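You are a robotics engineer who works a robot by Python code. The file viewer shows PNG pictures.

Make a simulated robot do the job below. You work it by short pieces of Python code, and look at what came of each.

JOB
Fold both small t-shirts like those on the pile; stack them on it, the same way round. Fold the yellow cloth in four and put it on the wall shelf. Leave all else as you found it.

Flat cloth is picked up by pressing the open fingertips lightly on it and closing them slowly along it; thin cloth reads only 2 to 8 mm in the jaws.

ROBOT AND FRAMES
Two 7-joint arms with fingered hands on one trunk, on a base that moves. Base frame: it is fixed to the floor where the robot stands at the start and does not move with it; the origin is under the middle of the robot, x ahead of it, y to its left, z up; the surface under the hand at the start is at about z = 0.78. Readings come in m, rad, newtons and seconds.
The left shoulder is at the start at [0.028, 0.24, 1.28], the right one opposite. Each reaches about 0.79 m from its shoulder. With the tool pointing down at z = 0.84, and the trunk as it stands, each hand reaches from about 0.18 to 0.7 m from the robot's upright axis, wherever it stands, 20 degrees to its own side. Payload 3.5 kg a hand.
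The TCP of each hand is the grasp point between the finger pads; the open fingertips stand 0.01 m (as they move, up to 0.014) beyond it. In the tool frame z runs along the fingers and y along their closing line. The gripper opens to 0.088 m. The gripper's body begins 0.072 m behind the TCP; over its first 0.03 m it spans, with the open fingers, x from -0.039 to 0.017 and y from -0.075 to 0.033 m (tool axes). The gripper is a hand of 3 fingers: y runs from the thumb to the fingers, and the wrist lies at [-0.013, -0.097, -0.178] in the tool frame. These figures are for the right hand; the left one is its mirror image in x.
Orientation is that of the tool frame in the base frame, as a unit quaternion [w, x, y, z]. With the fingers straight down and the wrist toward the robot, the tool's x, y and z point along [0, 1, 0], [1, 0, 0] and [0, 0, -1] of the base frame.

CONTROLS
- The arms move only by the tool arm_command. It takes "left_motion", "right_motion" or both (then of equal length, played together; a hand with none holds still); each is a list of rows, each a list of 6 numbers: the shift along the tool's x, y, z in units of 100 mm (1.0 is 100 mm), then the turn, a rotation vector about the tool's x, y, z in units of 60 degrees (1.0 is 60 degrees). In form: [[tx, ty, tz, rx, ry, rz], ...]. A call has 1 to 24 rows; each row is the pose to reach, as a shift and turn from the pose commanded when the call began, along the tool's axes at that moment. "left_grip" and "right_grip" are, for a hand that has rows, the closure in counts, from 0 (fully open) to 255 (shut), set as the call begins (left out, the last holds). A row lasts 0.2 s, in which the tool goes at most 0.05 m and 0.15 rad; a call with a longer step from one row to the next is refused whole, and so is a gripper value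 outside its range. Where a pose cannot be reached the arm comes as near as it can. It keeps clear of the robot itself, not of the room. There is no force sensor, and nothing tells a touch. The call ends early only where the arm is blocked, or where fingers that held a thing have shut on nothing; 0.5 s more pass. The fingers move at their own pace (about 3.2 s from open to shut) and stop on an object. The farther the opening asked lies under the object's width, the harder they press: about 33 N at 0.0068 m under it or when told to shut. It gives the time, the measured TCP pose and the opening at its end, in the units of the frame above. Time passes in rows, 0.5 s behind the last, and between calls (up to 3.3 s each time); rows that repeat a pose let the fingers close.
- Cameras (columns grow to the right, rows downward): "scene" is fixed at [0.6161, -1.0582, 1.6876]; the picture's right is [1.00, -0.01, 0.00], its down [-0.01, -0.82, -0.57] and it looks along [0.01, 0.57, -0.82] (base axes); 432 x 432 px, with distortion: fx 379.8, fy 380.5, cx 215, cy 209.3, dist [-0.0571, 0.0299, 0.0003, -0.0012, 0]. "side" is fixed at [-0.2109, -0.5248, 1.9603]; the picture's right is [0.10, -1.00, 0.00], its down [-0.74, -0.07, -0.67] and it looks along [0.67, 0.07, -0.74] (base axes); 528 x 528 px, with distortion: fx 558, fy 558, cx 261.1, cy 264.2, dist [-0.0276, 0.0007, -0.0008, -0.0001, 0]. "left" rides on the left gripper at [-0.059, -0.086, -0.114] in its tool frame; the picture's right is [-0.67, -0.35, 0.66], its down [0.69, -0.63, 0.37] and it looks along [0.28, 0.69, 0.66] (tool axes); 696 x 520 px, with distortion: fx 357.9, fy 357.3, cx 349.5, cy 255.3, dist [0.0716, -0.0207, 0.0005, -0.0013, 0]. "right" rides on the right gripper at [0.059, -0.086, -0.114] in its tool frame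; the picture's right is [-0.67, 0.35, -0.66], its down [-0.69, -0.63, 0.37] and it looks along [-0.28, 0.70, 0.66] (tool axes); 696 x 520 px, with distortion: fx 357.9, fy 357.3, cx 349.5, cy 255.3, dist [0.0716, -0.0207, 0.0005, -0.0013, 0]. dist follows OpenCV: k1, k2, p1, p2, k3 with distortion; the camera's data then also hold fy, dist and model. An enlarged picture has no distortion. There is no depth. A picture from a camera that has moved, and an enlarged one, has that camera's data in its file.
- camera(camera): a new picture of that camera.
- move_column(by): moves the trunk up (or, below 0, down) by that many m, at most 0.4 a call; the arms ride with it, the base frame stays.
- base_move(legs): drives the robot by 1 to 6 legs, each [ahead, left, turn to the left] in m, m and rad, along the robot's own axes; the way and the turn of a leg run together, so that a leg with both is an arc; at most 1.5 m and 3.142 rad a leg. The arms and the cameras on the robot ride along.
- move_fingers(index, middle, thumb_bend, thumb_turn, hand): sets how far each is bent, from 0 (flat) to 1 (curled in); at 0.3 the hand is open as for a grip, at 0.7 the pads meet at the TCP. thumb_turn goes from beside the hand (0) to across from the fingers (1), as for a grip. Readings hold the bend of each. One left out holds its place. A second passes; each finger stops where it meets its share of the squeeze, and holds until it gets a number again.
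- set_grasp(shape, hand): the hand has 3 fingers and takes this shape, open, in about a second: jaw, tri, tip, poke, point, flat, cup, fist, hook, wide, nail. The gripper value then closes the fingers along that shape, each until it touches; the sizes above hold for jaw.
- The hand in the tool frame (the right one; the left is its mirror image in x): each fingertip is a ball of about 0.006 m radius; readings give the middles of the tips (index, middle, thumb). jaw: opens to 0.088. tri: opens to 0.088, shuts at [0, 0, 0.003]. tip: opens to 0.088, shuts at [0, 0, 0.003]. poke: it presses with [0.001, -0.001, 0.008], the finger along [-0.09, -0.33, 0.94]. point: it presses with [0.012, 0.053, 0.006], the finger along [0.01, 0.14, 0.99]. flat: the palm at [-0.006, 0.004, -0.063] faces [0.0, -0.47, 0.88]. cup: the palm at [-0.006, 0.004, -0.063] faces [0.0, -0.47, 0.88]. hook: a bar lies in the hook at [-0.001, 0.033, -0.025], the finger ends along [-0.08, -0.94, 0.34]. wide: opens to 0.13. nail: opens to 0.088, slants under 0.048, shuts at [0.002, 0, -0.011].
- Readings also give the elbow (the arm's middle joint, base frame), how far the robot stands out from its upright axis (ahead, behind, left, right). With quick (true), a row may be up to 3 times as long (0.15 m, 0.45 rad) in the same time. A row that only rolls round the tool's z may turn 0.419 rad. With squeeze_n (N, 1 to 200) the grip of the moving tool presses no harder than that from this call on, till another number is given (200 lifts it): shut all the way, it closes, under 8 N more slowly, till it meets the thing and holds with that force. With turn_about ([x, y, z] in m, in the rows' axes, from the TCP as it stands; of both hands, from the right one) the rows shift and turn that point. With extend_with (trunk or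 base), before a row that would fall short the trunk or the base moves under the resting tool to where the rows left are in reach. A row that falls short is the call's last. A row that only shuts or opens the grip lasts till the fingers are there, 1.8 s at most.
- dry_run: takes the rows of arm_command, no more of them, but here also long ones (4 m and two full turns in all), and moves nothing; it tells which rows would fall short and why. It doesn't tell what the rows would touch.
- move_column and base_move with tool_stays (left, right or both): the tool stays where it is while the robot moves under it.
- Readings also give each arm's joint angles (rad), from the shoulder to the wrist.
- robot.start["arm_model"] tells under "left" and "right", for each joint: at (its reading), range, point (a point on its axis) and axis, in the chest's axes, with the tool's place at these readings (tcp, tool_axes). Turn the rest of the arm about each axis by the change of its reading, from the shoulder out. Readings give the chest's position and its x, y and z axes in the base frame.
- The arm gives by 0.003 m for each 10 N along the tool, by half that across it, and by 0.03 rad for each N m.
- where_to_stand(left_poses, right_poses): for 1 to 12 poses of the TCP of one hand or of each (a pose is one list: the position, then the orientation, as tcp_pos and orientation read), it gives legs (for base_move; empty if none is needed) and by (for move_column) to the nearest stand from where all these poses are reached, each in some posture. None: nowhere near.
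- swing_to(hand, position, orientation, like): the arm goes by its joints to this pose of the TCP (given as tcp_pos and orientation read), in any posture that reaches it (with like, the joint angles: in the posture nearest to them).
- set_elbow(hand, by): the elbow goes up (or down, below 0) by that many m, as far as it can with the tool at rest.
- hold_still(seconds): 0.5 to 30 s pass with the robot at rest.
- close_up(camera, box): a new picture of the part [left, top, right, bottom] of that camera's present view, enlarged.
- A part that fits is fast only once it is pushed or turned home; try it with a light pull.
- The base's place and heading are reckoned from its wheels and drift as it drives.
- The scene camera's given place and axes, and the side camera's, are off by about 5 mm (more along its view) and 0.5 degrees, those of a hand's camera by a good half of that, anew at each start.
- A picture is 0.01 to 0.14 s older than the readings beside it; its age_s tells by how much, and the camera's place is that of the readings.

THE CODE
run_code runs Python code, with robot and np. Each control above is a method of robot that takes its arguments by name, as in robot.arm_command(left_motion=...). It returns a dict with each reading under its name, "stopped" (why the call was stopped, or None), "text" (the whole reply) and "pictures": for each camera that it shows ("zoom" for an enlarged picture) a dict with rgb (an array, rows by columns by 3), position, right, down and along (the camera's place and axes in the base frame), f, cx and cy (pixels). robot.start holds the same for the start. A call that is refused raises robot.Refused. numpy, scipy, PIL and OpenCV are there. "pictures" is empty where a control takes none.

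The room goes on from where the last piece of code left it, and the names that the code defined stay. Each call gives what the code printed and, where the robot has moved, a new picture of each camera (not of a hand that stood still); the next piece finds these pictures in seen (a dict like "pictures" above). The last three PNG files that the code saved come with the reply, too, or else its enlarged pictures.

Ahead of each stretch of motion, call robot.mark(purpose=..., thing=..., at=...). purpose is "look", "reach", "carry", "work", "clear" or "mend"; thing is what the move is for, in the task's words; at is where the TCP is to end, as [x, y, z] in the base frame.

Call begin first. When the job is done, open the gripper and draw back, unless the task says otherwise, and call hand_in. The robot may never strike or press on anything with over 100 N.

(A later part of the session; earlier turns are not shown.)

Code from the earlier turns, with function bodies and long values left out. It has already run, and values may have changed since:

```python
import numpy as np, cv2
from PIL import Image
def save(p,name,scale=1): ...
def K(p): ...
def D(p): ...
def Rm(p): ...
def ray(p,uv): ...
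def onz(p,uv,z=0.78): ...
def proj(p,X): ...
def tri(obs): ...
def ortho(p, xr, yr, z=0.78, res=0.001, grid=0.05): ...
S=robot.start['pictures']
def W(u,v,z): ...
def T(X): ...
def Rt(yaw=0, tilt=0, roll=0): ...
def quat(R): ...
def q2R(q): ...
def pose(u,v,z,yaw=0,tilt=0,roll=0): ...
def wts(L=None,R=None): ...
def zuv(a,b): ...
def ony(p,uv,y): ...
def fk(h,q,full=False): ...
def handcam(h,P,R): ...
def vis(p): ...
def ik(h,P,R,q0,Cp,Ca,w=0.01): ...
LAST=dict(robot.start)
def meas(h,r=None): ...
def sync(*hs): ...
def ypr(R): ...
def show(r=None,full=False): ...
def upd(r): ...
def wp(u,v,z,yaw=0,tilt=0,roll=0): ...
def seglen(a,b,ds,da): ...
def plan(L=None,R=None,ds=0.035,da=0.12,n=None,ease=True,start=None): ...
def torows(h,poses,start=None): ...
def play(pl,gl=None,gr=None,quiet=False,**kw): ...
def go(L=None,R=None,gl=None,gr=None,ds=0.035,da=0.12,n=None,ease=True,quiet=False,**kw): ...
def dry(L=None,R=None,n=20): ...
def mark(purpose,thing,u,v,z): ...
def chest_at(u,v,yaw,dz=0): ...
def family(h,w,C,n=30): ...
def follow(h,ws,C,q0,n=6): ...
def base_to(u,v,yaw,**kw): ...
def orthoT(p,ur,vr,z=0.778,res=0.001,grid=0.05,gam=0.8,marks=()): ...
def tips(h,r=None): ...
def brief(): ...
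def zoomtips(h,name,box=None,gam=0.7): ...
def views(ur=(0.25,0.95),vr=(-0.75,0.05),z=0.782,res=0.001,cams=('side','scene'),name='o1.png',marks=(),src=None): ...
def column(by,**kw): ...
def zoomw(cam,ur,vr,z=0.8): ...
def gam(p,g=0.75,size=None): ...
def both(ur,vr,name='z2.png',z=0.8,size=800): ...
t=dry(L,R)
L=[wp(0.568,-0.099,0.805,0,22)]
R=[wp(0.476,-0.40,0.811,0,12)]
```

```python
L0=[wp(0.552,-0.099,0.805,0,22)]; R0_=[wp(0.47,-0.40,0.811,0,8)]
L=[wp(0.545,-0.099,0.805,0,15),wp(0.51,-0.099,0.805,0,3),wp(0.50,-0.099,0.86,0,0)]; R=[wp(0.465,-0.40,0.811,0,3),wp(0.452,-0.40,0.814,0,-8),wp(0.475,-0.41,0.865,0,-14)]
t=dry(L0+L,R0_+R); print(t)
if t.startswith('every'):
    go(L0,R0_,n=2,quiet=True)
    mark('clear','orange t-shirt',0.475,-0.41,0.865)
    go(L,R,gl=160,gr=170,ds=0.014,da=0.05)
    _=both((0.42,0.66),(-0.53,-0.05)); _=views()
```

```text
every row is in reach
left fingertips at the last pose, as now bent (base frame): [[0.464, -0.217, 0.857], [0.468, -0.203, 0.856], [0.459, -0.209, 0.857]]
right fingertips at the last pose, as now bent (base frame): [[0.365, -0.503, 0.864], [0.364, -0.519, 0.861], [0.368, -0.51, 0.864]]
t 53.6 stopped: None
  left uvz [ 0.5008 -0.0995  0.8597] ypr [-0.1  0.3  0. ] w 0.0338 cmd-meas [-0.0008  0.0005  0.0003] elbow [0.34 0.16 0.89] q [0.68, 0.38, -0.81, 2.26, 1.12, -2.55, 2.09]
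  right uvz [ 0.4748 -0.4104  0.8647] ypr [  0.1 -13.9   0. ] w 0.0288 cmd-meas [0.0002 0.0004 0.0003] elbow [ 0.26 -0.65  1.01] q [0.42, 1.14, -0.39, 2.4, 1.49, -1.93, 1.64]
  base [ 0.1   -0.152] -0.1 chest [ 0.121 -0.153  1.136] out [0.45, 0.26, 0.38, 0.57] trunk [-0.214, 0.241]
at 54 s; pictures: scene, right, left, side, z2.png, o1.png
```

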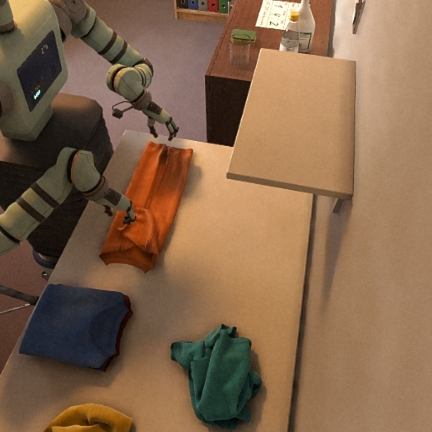

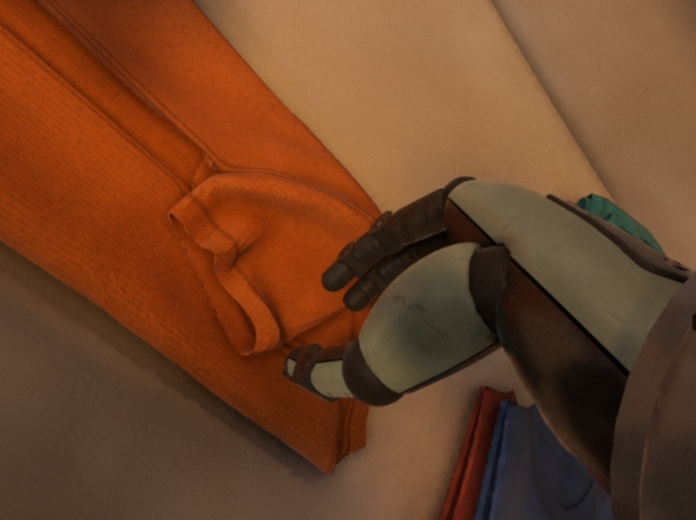

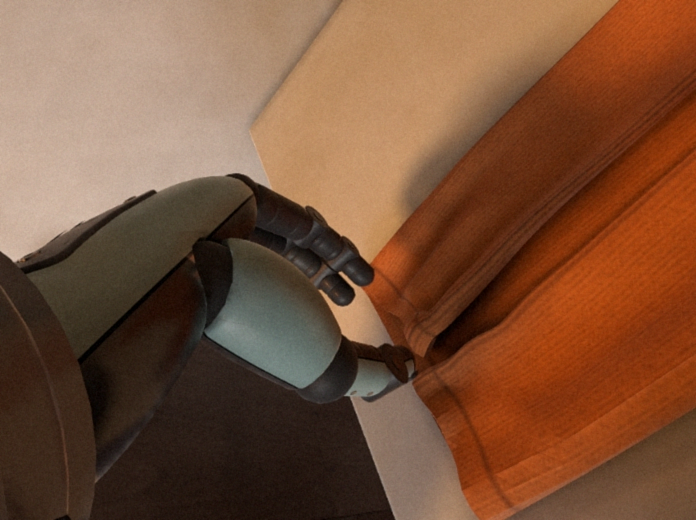

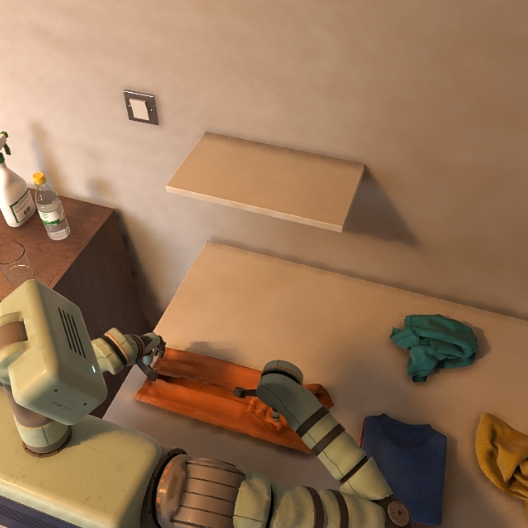

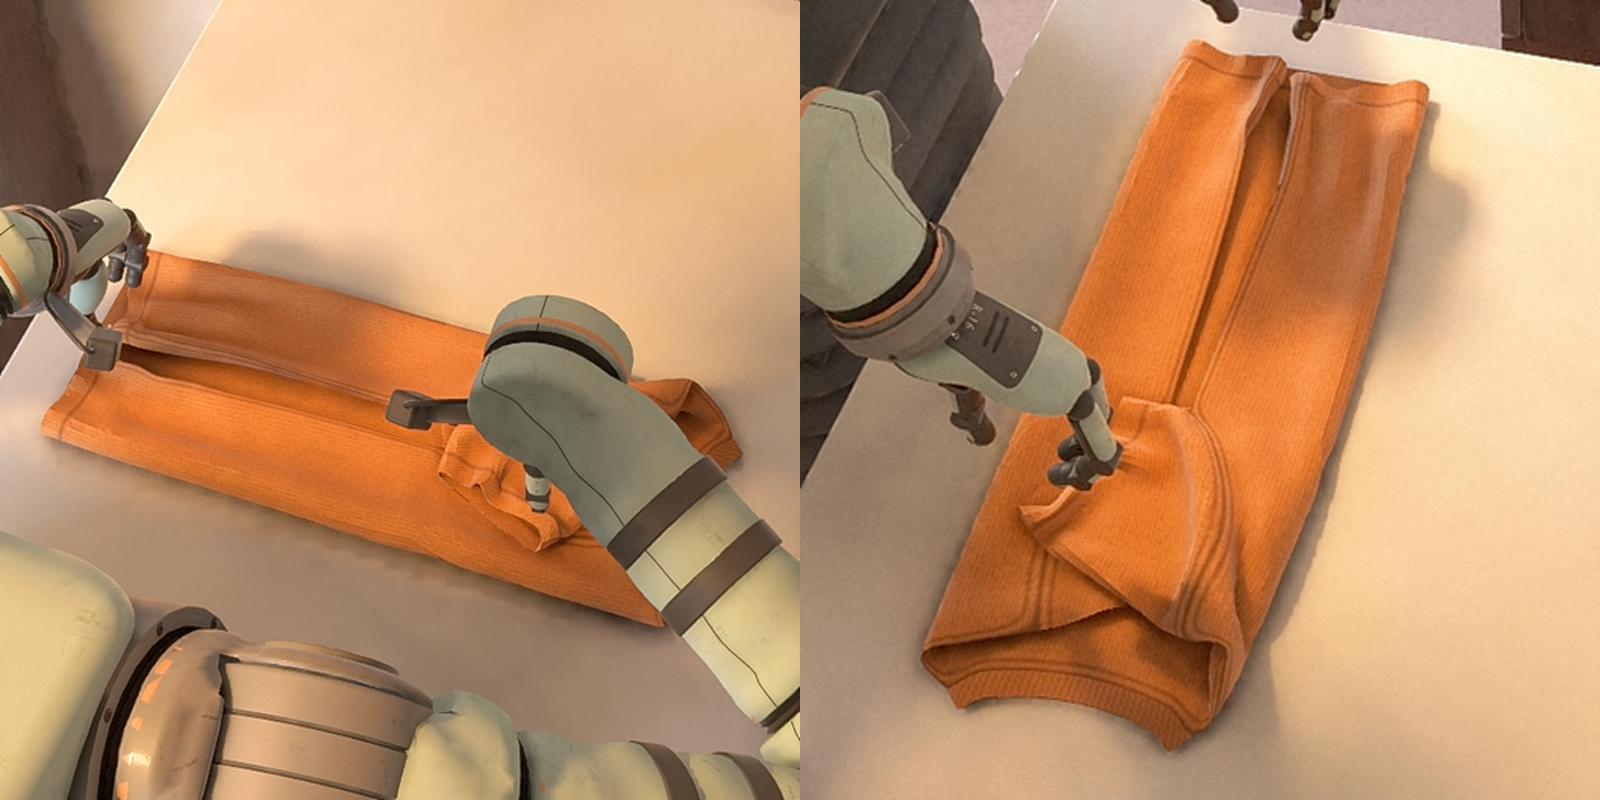

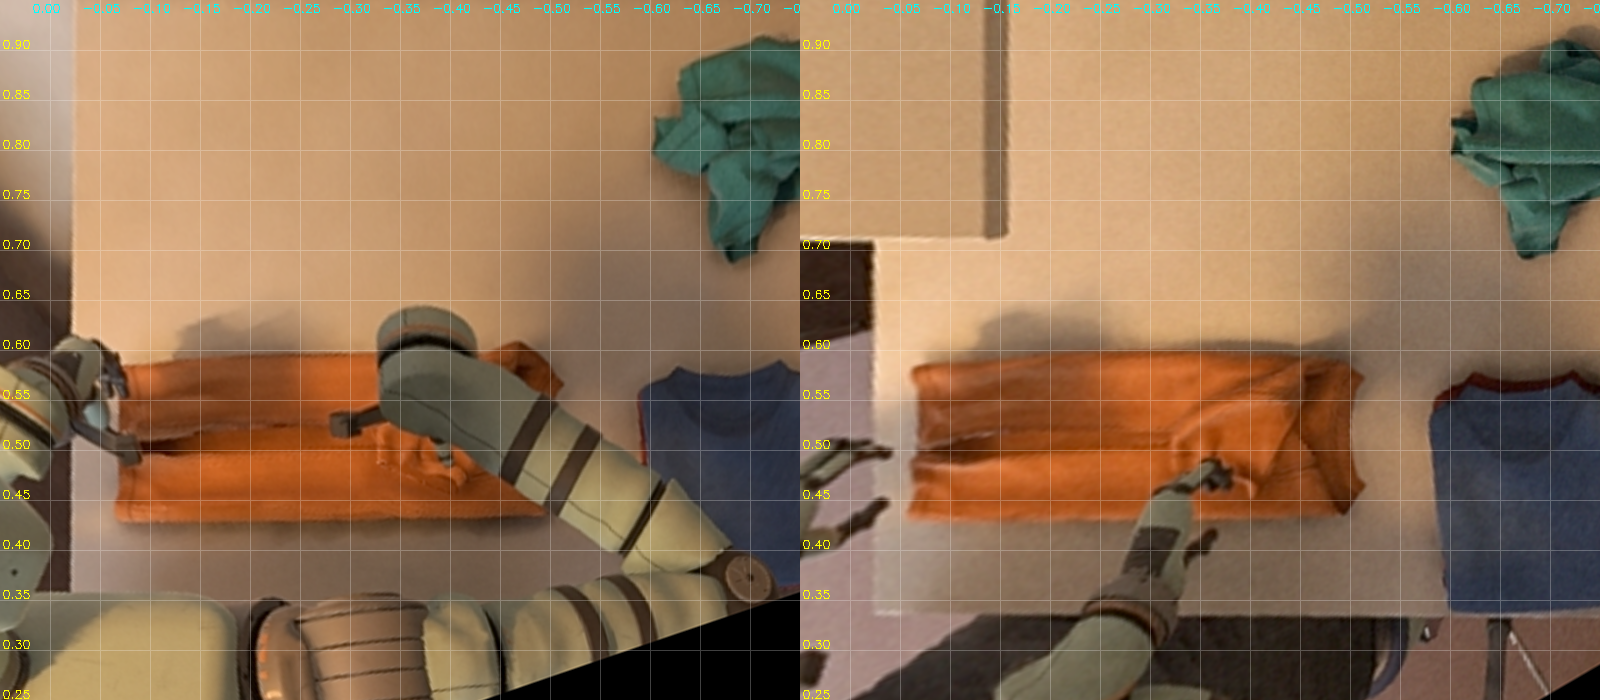

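```python
def Cnow(): return np.array(LAST['chest position']),np.array(LAST['chest axes']).T
a=robot.close_up(camera='side',box=[340,400,468,528])['pictures']['zoom']; b=robot.close_up(camera='scene',box=[10,260,150,400])['pictures']['zoom']
PZ=(a,b)
for k,(pa,pb) in {'neck L':((181,54),(356,137)),'neck R':((362,97),(327,283)),'shoulder R':((438,153),(273,331)),'shoulder L':((107,70),(349,100)),'fold R':((415,512),(31,286)),'fold L':((66,412),(124,74))}.items():
    X,e=tri([(a,pa),(b,pb)]); print(k,T(X).round(3),np.round(e,4))
C=Cnow()
follow('left',[wp(0.48,-0.085,0.84,-45),wp(0.462,-0.08,0.79,-90),wp(0.462,-0.06,0.88,-90),wp(0.462,-0.2,0.98,-90),wp(0.462,-0.32,0.93,-90),wp(0.462,-0.39,0.81,-90,-10)],C,LAST['left_joint angles'])
follow('right',[wp(0.56,-0.25,0.87,45),wp(0.56,-0.08,0.79,90),wp(0.56,-0.06,0.88,90),wp(0.56,-0.2,0.98,90),wp(0.56,-0.32,0.93,90),wp(0.56,-0.39,0.81,90,20)],C,LAST['right_joint angles'])
a=orthoT(seen['left'],(0.40,0.64),(-0.26,-0.02),z=0.787,res=0.0004,marks=tips('left'))
Image.fromarray(a).save('o1.png')
```

```text
neck L [ 0.564 -0.624  0.819] [0.0038 0.0038]
neck R [ 0.578 -0.727  0.803] [0.0003 0.0003]
shoulder R [ 0.555 -0.768  0.81 ] [0.0004 0.0004]
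shoulder L [ 0.545 -0.59   0.809] [0.001 0.001]
fold R [ 0.366 -0.779  0.808] [0.0008 0.0008]
fold L [ 0.357 -0.609  0.81 ] [0.0005 0.0005]
   left [ 0.48 -0.08  0.84] [-45.  -0.   0.] q [ 0.56  0.62 -0.68  2.31  1.11 -1.74  0.92] err 0.000 elbow [0.31 0.23 0.91] margin 0.21
   left [ 0.46 -0.08  0.79] [-90.  -0.   0.] q [ 0.51  0.61 -0.61  2.05  1.58 -1.62 -0.11] err 0.000 elbow [0.3  0.23 0.9 ] margin 0.46
   left [ 0.46 -0.06  0.88] [-90.  -0.   0.] q [ 0.68  0.78 -0.55  2.21  1.83 -1.68  0.1 ] err 0.000 elbow [0.34 0.27 0.95] margin 0.30
   left [ 0.46 -0.2   0.98] [-90.  -0.   0.] q [ 1.19  0.48 -0.74  2.07  1.85 -1.76  0.56] err 0.000 elbow [0.45 0.15 1.02] margin 0.45
   left [ 0.46 -0.32  0.93] [-90.  -0.   0.] q [ 1.23  0.13 -0.89  1.72  1.55 -1.64  0.47] err 0.000 elbow [0.44 0.04 1.  ] margin 0.53
   left [ 0.46 -0.39  0.81] [-90. -10.   0.] q [ 1.23 -0.18 -1.06  1.15  1.36 -1.45  0.24] err 0.000 elbow [ 0.41 -0.05  0.99] margin 0.22
   right [ 0.56 -0.25  0.87] [45. -0.  0.] q [ 0.72  0.72 -0.57  2.09  1.32 -1.62  0.75] err 0.000 elbow [ 0.35 -0.55  0.95] margin 0.42
   right [ 0.56 -0.08  0.79] [90. -0.  0.] q [ 0.9   0.22 -0.73  1.44  1.48 -1.5  -0.19] err 0.000 elbow [ 0.39 -0.4   0.93] margin 0.62
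   right [ 0.56 -0.06  0.88] [90. -0.  0.] q [ 1.08  0.24 -0.73  1.53  1.62 -1.63  0.05] err 0.000 elbow [ 0.43 -0.39  0.97] margin 0.65
   right [ 0.56 -0.2   0.98] [90. -0.  0.] q [ 1.12  0.68 -0.58  1.83  2.07 -1.79  0.15] err 0.000 elbow [ 0.43 -0.51  1.03] margin 0.69
   right [ 0.56 -0.32  0.93] [90. -0.  0.] q [ 0.83  0.88 -0.39  1.85  2.17 -1.83 -0.13] err 0.000 elbow [ 0.36 -0.58  1.  ] margin 0.66
   right [ 0.56 -0.39  0.81] [90. 20.  0.] q [ 0.47  0.7  -0.11  1.49  2.28 -1.84 -0.76] err 0.000 elbow [ 0.29 -0.57  0.92] margin 0.58
at 54 s; pictures: o1.png
```

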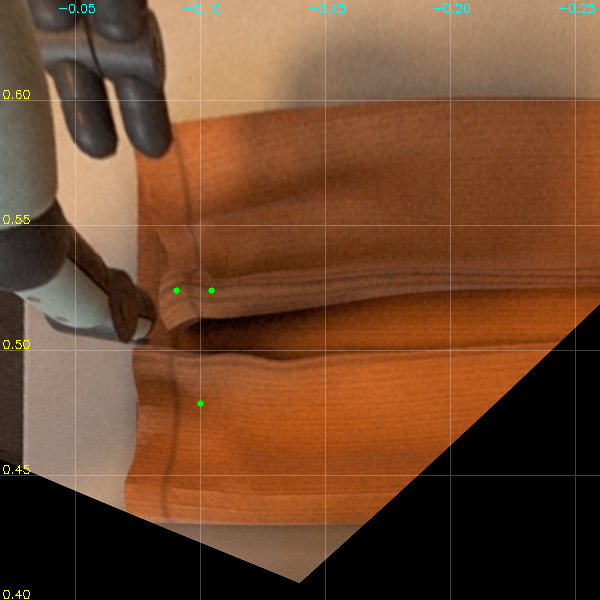

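```python
mark('reach','orange t-shirt',0.562,-0.084,0.79)
L=[wp(0.47,-0.085,0.86,-50),wp(0.46,-0.084,0.84,-88),wp(0.46,-0.084,0.815,-90)]; R=[wp(0.55,-0.27,0.875,50),wp(0.562,-0.10,0.845,88),wp(0.562,-0.086,0.815,90)]
t=dry(L,R); print(t)
if t.startswith('every'):
    go(L,R,gl=135,gr=135,da=0.125)
    a=orthoT(robot.camera(camera='left')['pictures']['left'],(0.40,0.64),(-0.22,0.02),z=0.787,res=0.0004,marks=np.r_[tips('left'),tips('right')])
    b=orthoT(robot.camera(camera='right')['pictures']['right'],(0.40,0.64),(-0.22,0.02),z=0.787,res=0.0004,marks=np.r_[tips('left'),tips('right')])
    Image.fromarray(np.hstack([a,b])).save('o1.png')
```

```text
every row is in reach
left fingertips at the last pose, as now bent (base frame): [[0.418, -0.21, 0.812], [0.432, -0.213, 0.812], [0.434, -0.166, 0.812]]
right fingertips at the last pose, as now bent (base frame): [[0.526, -0.193, 0.811], [0.54, -0.195, 0.812], [0.522, -0.234, 0.812]]
t 57.8 stopped: None
  left uvz [ 0.461  -0.0839  0.8154] ypr [-89.7   0.3   0. ] w 0.04 cmd-meas [-0.001  -0.0001 -0.0004] elbow [0.34 0.27 0.96] q [0.71, 0.81, -0.82, 2.12, 1.6, -1.36, -0.03]
  right uvz [ 0.5625 -0.0865  0.8155] ypr [90.1  0.2  0.1] w 0.0396 cmd-meas [-0.0005  0.0005 -0.0005] elbow [ 0.4  -0.41  0.94] q [0.94, 0.27, -0.74, 1.5, 1.54, -1.54, -0.13]
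  base [ 0.1   -0.152] -0.1 chest [ 0.122 -0.152  1.136] out [0.53, 0.26, 0.49, 0.33] trunk [-0.214, 0.241]
at 58 s; pictures: scene, right, left, side, o1.png
```

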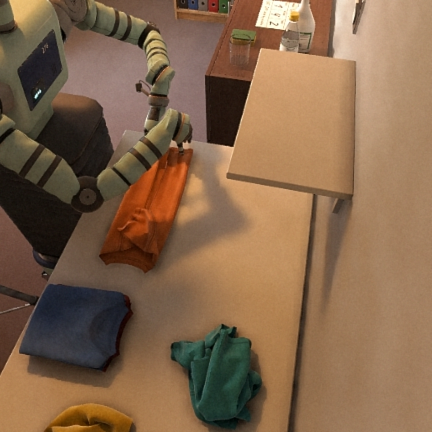

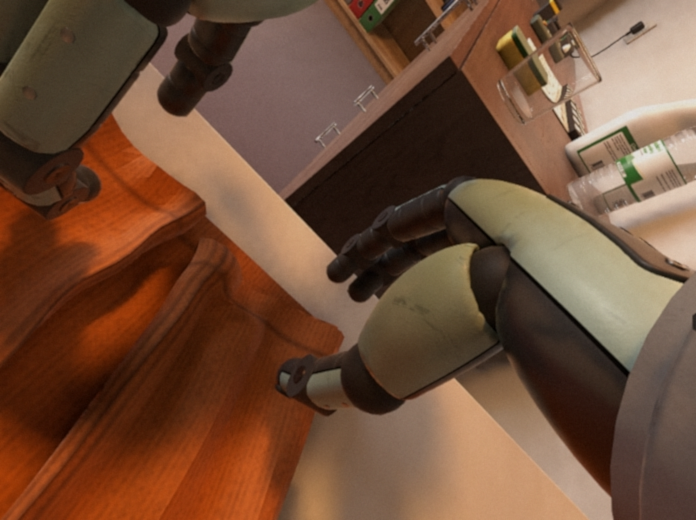

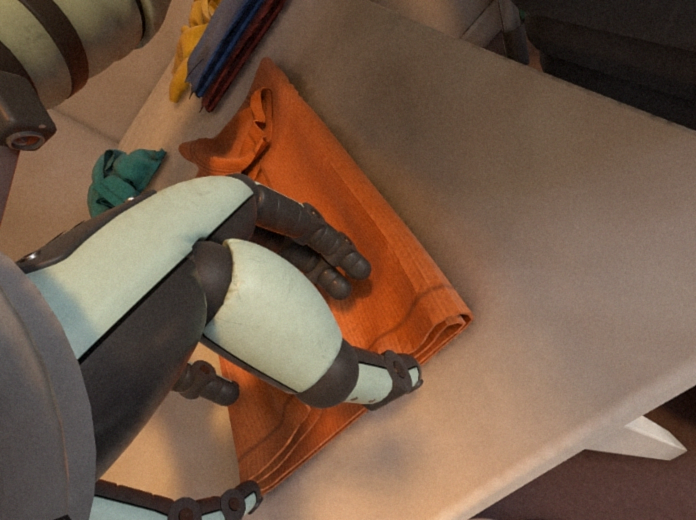

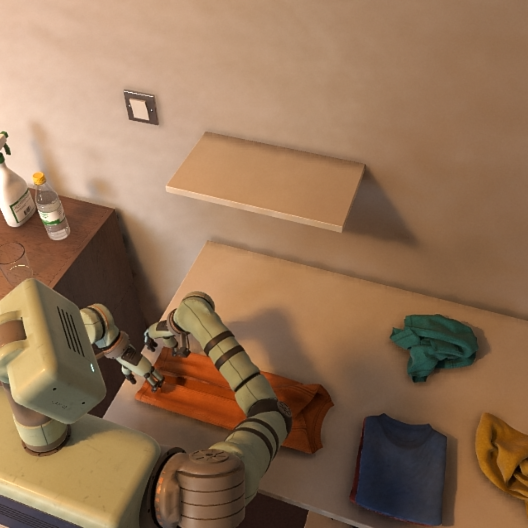

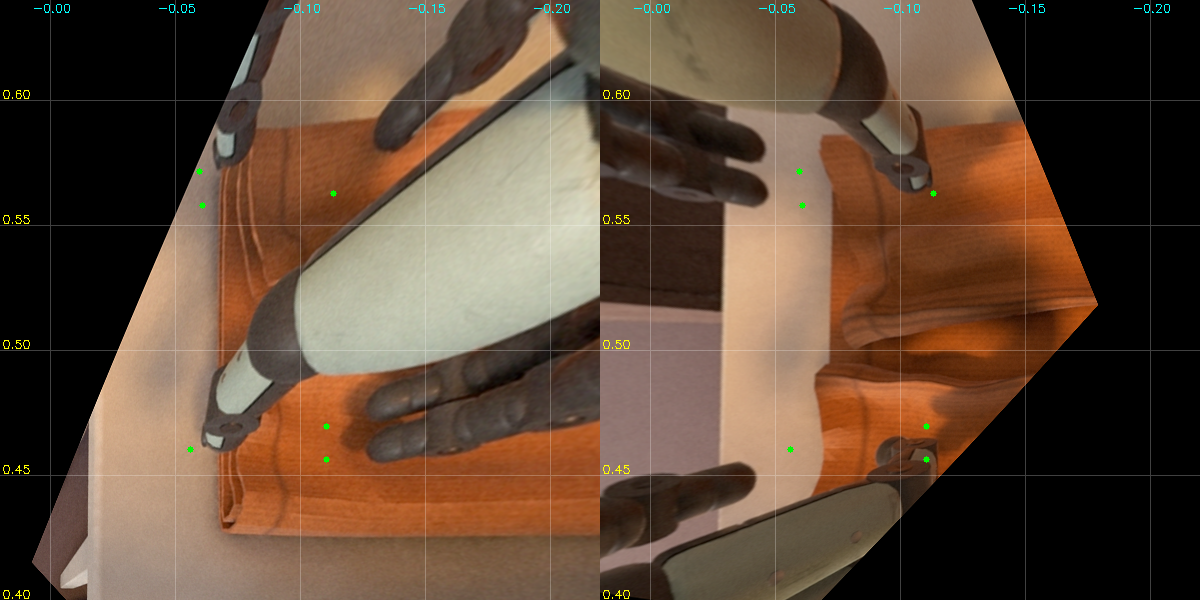

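```python
go([wp(0.455,-0.083,0.7885,-90)],[wp(0.56,-0.085,0.7885,90)],n=3,quiet=True); brief()
go([wp(0.455,-0.083,0.7885,-90)],[wp(0.56,-0.085,0.7885,90)],gl=255,gr=255,n=7,quiet=True); brief()
mark('work','orange t-shirt',0.56,-0.39,0.815)
go([wp(0.455,-0.065,0.82,-90),wp(0.455,-0.06,0.86,-90)],[wp(0.56,-0.067,0.82,90),wp(0.56,-0.062,0.86,90)],ds=0.02)
Image.fromarray(np.hstack([zoomtips('left',None,[200,200,560,500]),zoomtips('right',None,[130,200,490,500])])).save('z1.png')
_=both((0.42,0.66),(-0.53,-0.02))
```

```text
l z 0.7921 d 0.0036 w 0.0403 tips [[0.0264, 0.0026], [0.0263, 0.0031], [-0.0279, 0.0018]] | r z 0.7922 d 0.0037 w 0.0403 tips [[0.0256, 0.0047], [0.0268, 0.0038], [-0.0282, 0.0019]]
l z 0.7923 d 0.0038 w 0.0004 tips [[0.0128, 0.003], [0.0121, 0.0035], [0.0, 0.0032]] | r z 0.7914 d 0.0029 w 0.0000 tips [[-0.003, 0.0018], [-0.0039, 0.0018], [-0.0133, 0.0014]]
t 64.5 stopped: None
  left uvz [ 0.4557 -0.06    0.8605] ypr [-89.8   0.2   0. ] w 0.0004 cmd-meas [-0.0007  0.     -0.0005] elbow [0.34 0.29 0.99] q [0.76, 0.94, -0.76, 2.23, 1.74, -1.38, 0.02]
  right uvz [ 0.5599 -0.062   0.8599] ypr [90.1  0.2  0.1] w 0.0 cmd-meas [0.0001 0.     0.0001] elbow [ 0.42 -0.39  0.96] q [1.05, 0.25, -0.75, 1.52, 1.59, -1.59, 0.0]
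  base [ 0.1   -0.152] -0.1 chest [ 0.122 -0.151  1.136] out [0.52, 0.26, 0.52, 0.31] trunk [-0.214, 0.241]
at 65 s; pictures: scene, right, left, side, z1.png, z2.png
```

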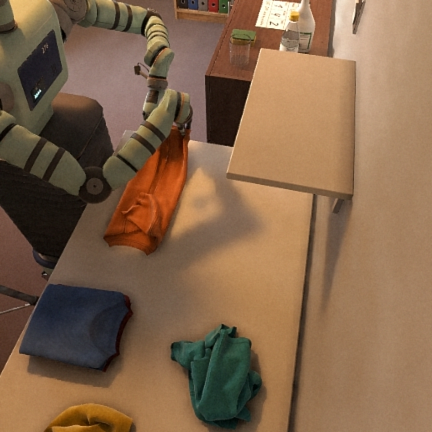

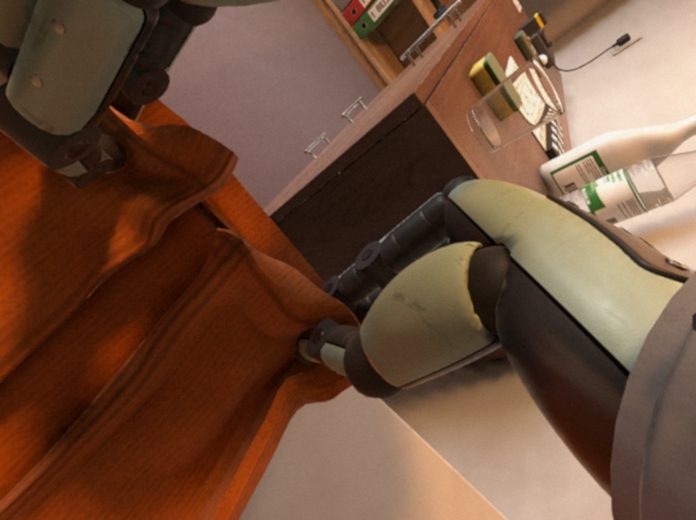

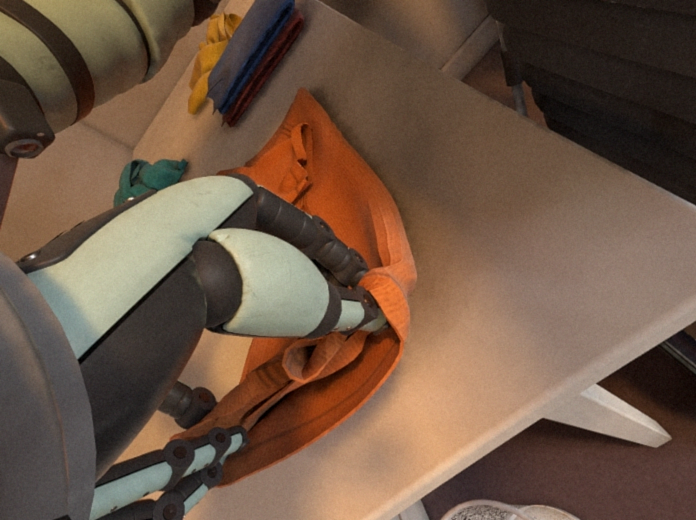

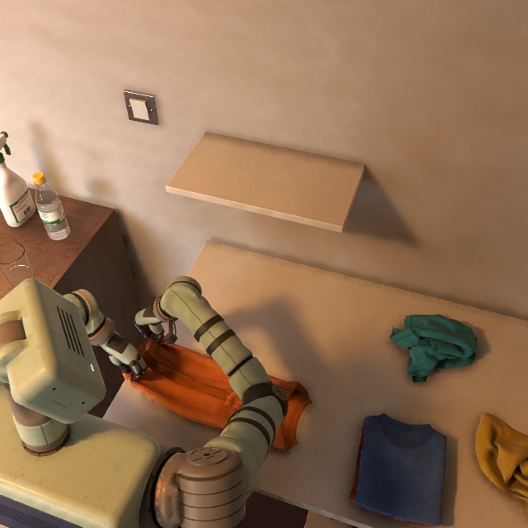

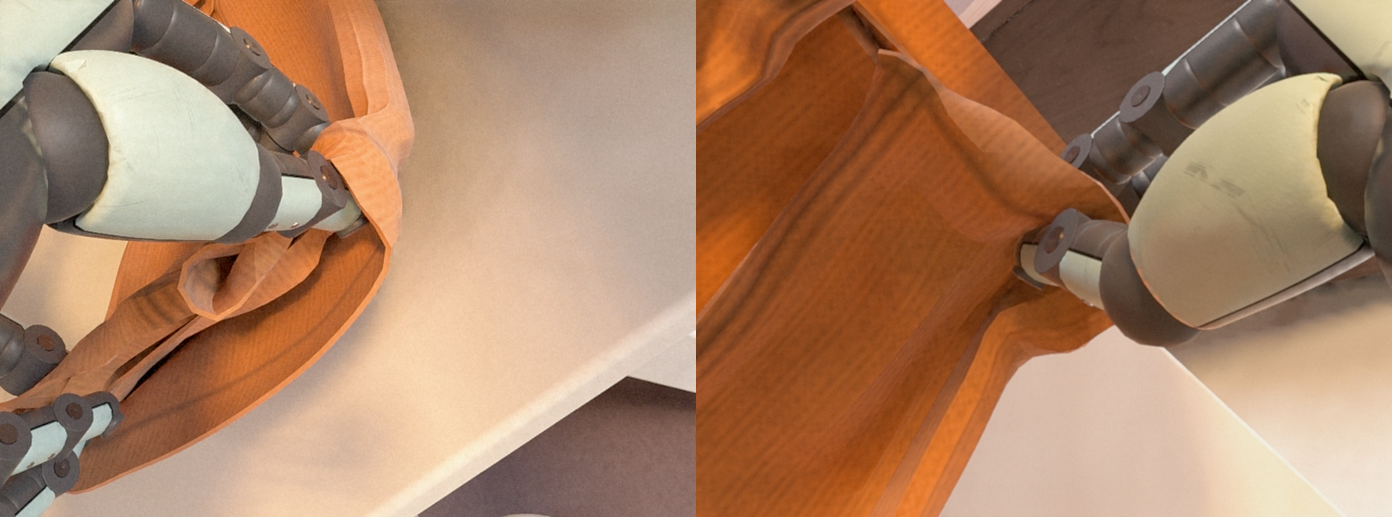

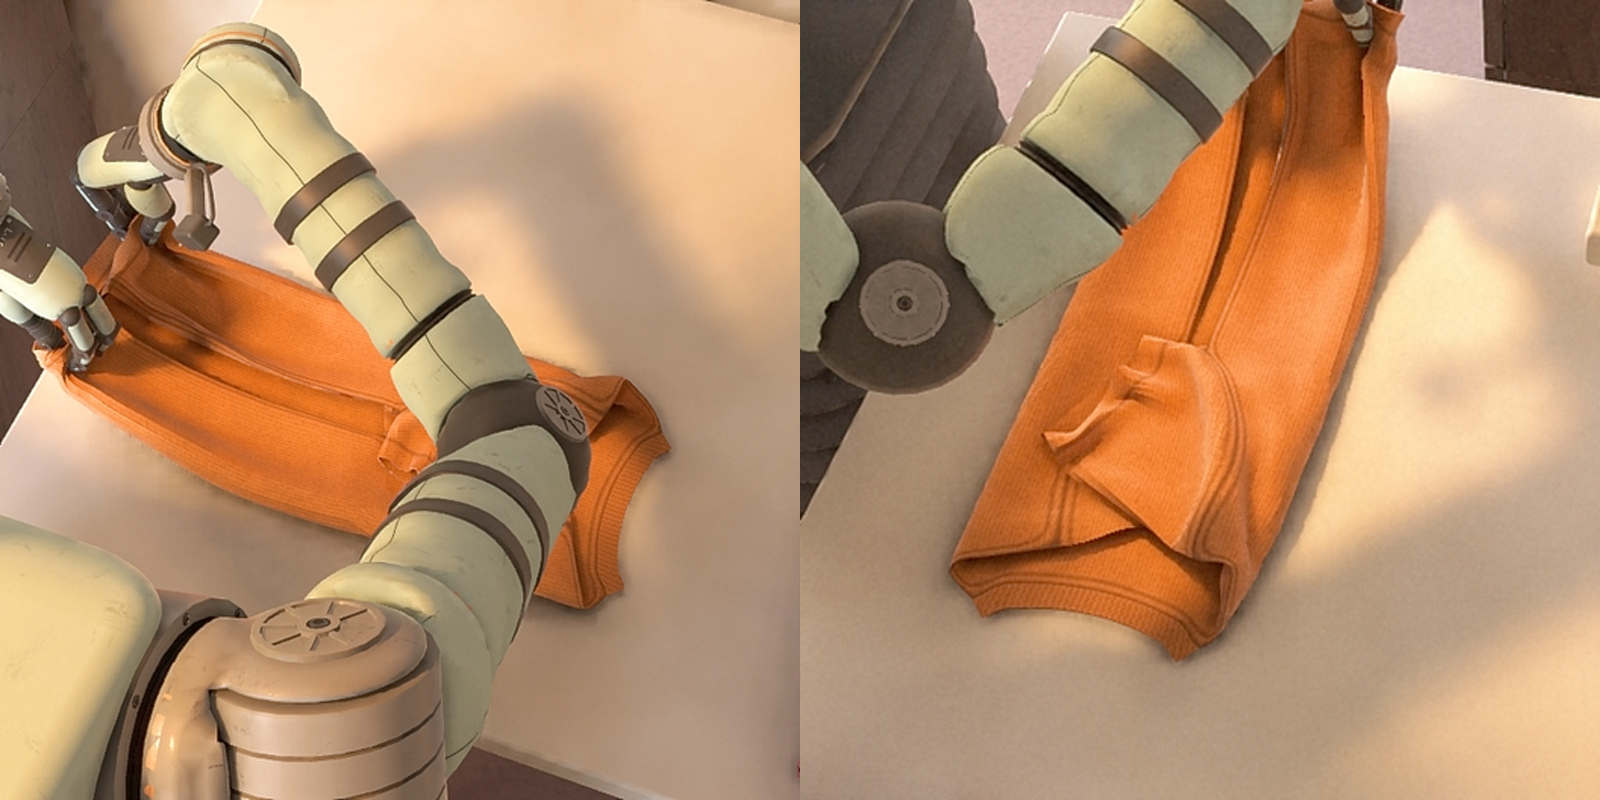

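```python
arc=[(-0.10,0.905,0),(-0.17,0.938,0),(-0.25,0.938,3),(-0.32,0.90,8),(-0.365,0.852,12)]
L=[wp(0.456,v,z,-90,-t) for v,z,t in arc]; R=[wp(0.562,v,z,90,t) for v,z,t in arc]
t=dry(L,R); print(t)
if t.startswith('every'):
    go(L,R,ds=0.03)
    _=both((0.40,0.66),(-0.5,-0.18)); _=views(vr=(-0.65,-0.05),ur=(0.3,0.8),res=0.0008,z=0.785)
```

```text
every row is in reach
left fingertips at the last pose, as now bent (base frame): [[0.352, -0.472, 0.847], [0.366, -0.474, 0.847], [0.36, -0.46, 0.849]]
right fingertips at the last pose, as now bent (base frame): [[0.457, -0.486, 0.85], [0.47, -0.491, 0.849], [0.459, -0.497, 0.848]]
t 68.5 stopped: None
  left uvz [ 0.4568 -0.3652  0.8519] ypr [-90.1 -11.8  -0. ] w 0.0004 cmd-meas [-0.0008  0.0002  0.0001] elbow [ 0.44 -0.02  1.03] q [1.39, -0.02, -1.16, 1.37, 1.55, -1.47, 0.42]
  right uvz [ 0.5625 -0.3649  0.8521] ypr [89.9 12.   0. ] w 0.0 cmd-meas [-0.0005 -0.0001 -0.0001] elbow [ 0.31 -0.58  0.94] q [0.55, 0.79, -0.21, 1.69, 2.19, -1.78, -0.53]
  base [ 0.1   -0.152] -0.1 chest [ 0.122 -0.154  1.136] out [0.53, 0.26, 0.31, 0.51] trunk [-0.214, 0.241]
at 69 s; pictures: scene, right, left, side, z2.png, o1.png
```

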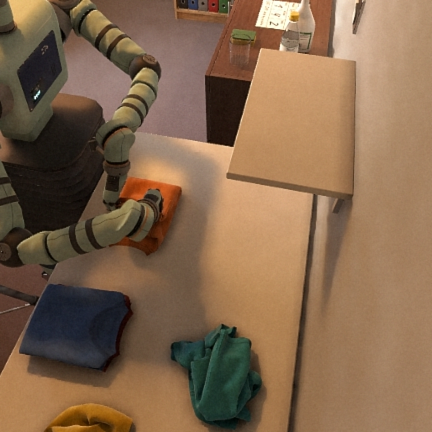

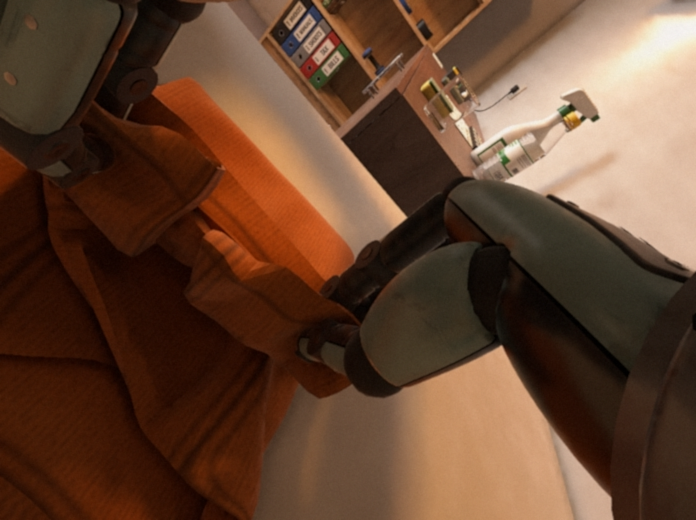

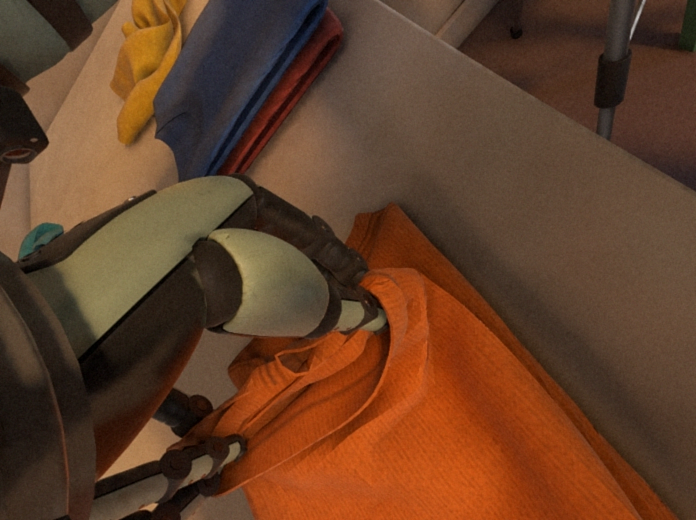

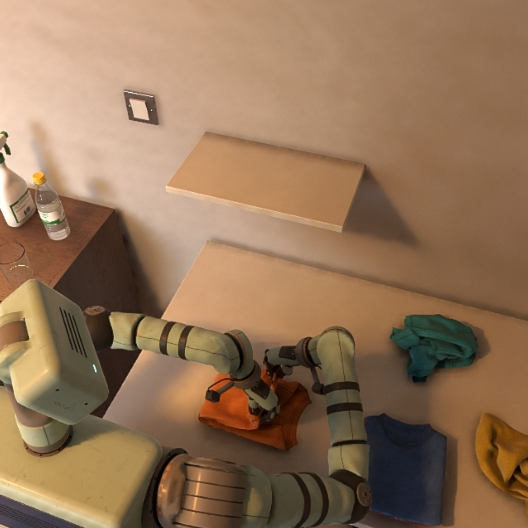

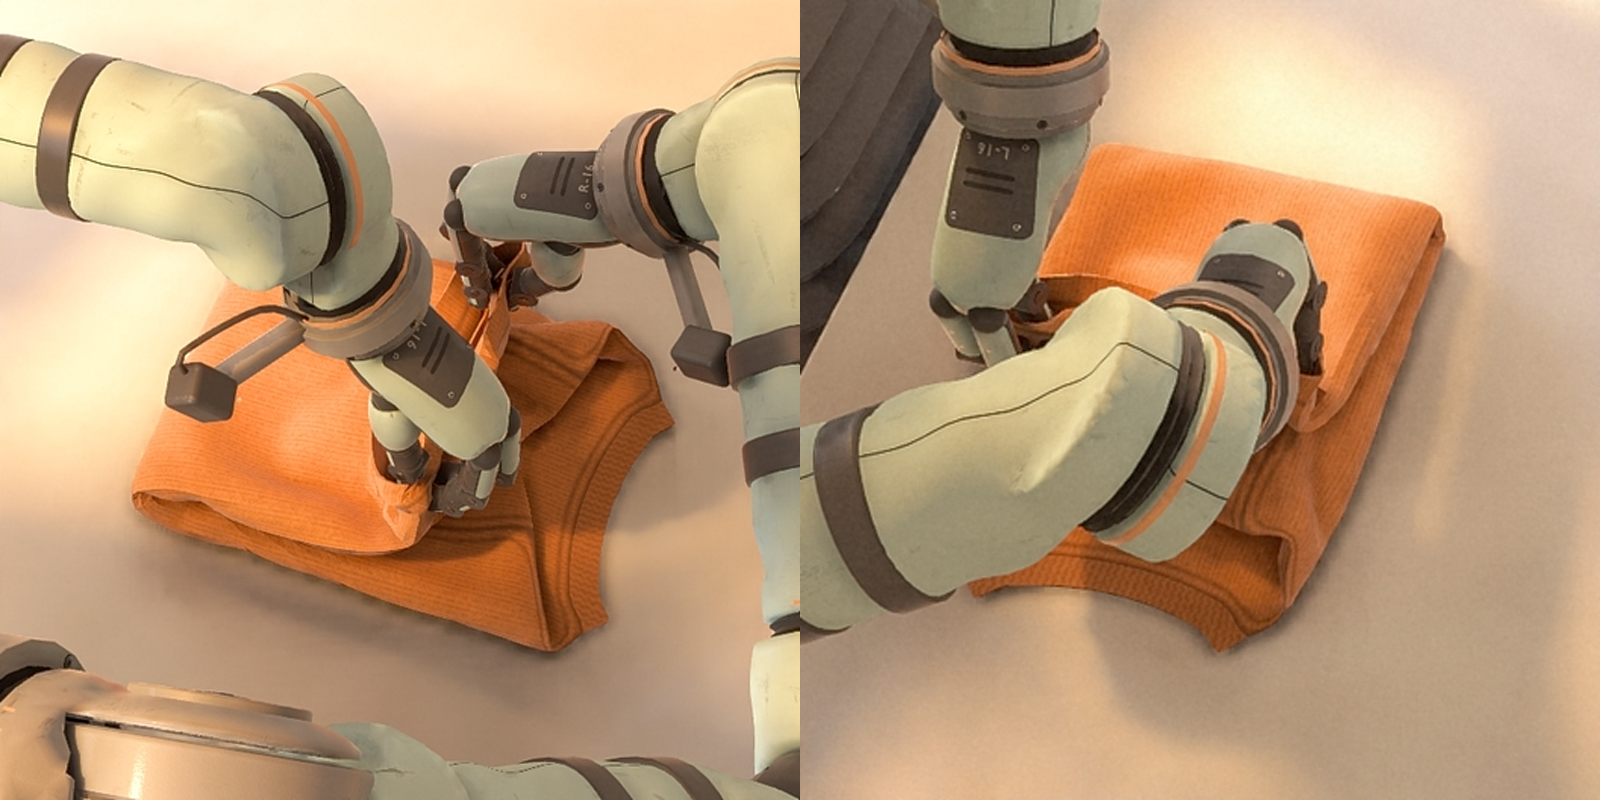

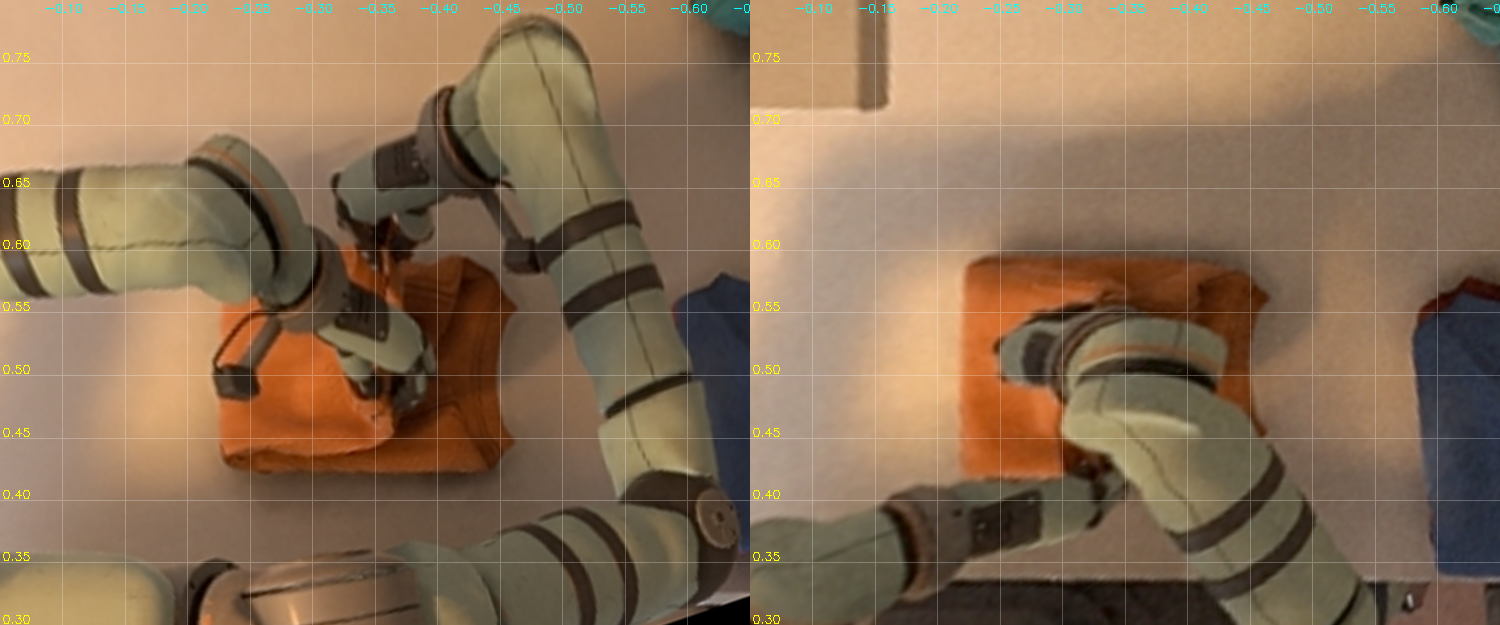

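```python
def pair(arc,ul,ur): return [wp(ul,v,z,-90,-t) for v,z,t in arc],[wp(ur,v,z,90,t) for v,z,t in arc]
L,R=pair([(-0.39,0.832,18),(-0.405,0.816,22)],0.451,0.558)
L2,R2=pair([(-0.412,0.816,15),(-0.45,0.814,0),(-0.46,0.87,-5)],0.451,0.558)
t=dry(L+L2,R+R2); print(t)
if t.startswith('every'):
    go(L,R,ds=0.016,da=0.06,quiet=True)
    mark('clear','orange t-shirt',0.558,-0.46,0.87)
    go(L2,R2,gl=165,gr=165,ds=0.014,da=0.05)
    _=both((0.40,0.66),(-0.5,-0.18)); _=views(vr=(-0.65,-0.05),ur=(0.3,0.8),res=0.0008,z=0.785)
```

```text
left hand would fall short: row 5, 6, 7 (row 5: the arm would meet the robot's body; short by 0.01 m and 0.035 rad; another posture of the arm reaches the last pose; with extend_with the robot looks for a place from which the rows are in reach)
left fingertips at the last pose, as now bent (base frame): [[0.325, -0.564, 0.868], [0.339, -0.566, 0.868], [0.333, -0.553, 0.867]]
right fingertips at the last pose, as now bent (base frame): [[0.431, -0.577, 0.868], [0.444, -0.583, 0.868], [0.432, -0.589, 0.87]]
at 69 s; pictures: scene, side
```

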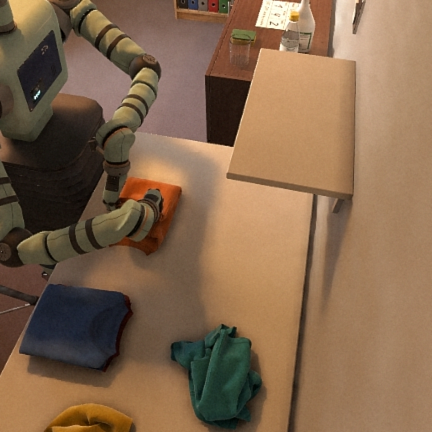

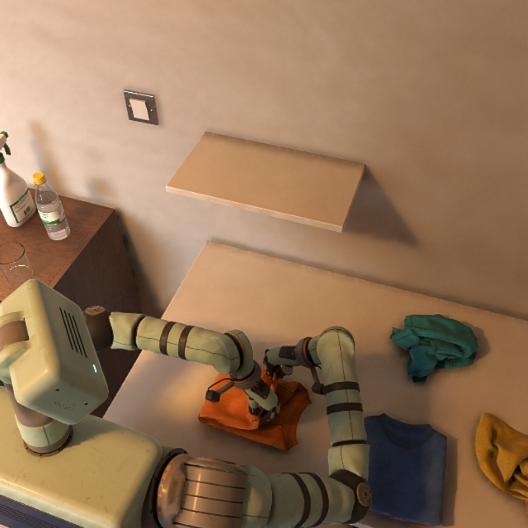

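```python
L,R=pair([(-0.39,0.832,12),(-0.405,0.816,11)],0.451,0.558)
L2,R2=pair([(-0.412,0.816,7),(-0.45,0.815,-8),(-0.46,0.87,-10)],0.451,0.558)
t=dry(L+L2,R+R2); print(t)
if t.startswith('every'):
    go(L,R,ds=0.016,da=0.06,quiet=True)
    mark('clear','orange t-shirt',0.558,-0.46,0.87)
    go(L2,R2,gl=165,gr=165,ds=0.014,da=0.05)
    _=both((0.40,0.66),(-0.5,-0.18)); _=views(vr=(-0.65,-0.05),ur=(0.3,0.8),res=0.0008,z=0.785)
```

```text
every row is in reach
left fingertips at the last pose, as now bent (base frame): [[0.325, -0.564, 0.87], [0.339, -0.566, 0.869], [0.333, -0.553, 0.867]]
right fingertips at the last pose, as now bent (base frame): [[0.431, -0.577, 0.868], [0.444, -0.583, 0.869], [0.432, -0.589, 0.871]]
t 73.6 stopped: None
  left uvz [ 0.4522 -0.4601  0.8701] ypr [-90.1   9.7   0.2] w 0.0324 cmd-meas [-0.0012  0.0001 -0.0001] elbow [ 0.45 -0.05  1.1 ] q [1.68, -0.05, -1.51, 1.22, 1.57, -0.6, 0.26]
  right uvz [ 0.5582 -0.46    0.8698] ypr [ 89.9 -10.    0.1] w 0.0324 cmd-meas [-0.0002 -0.      0.0002] elbow [ 0.31 -0.63  1.01] q [0.62, 1.03, -0.29, 1.73, 2.18, -1.94, -0.4]
  base [ 0.1   -0.152] -0.1 chest [ 0.122 -0.155  1.136] out [0.52, 0.26, 0.31, 0.56] trunk [-0.214, 0.241]
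at 74 s; pictures: scene, right, left, side, z2.png, o1.png
```

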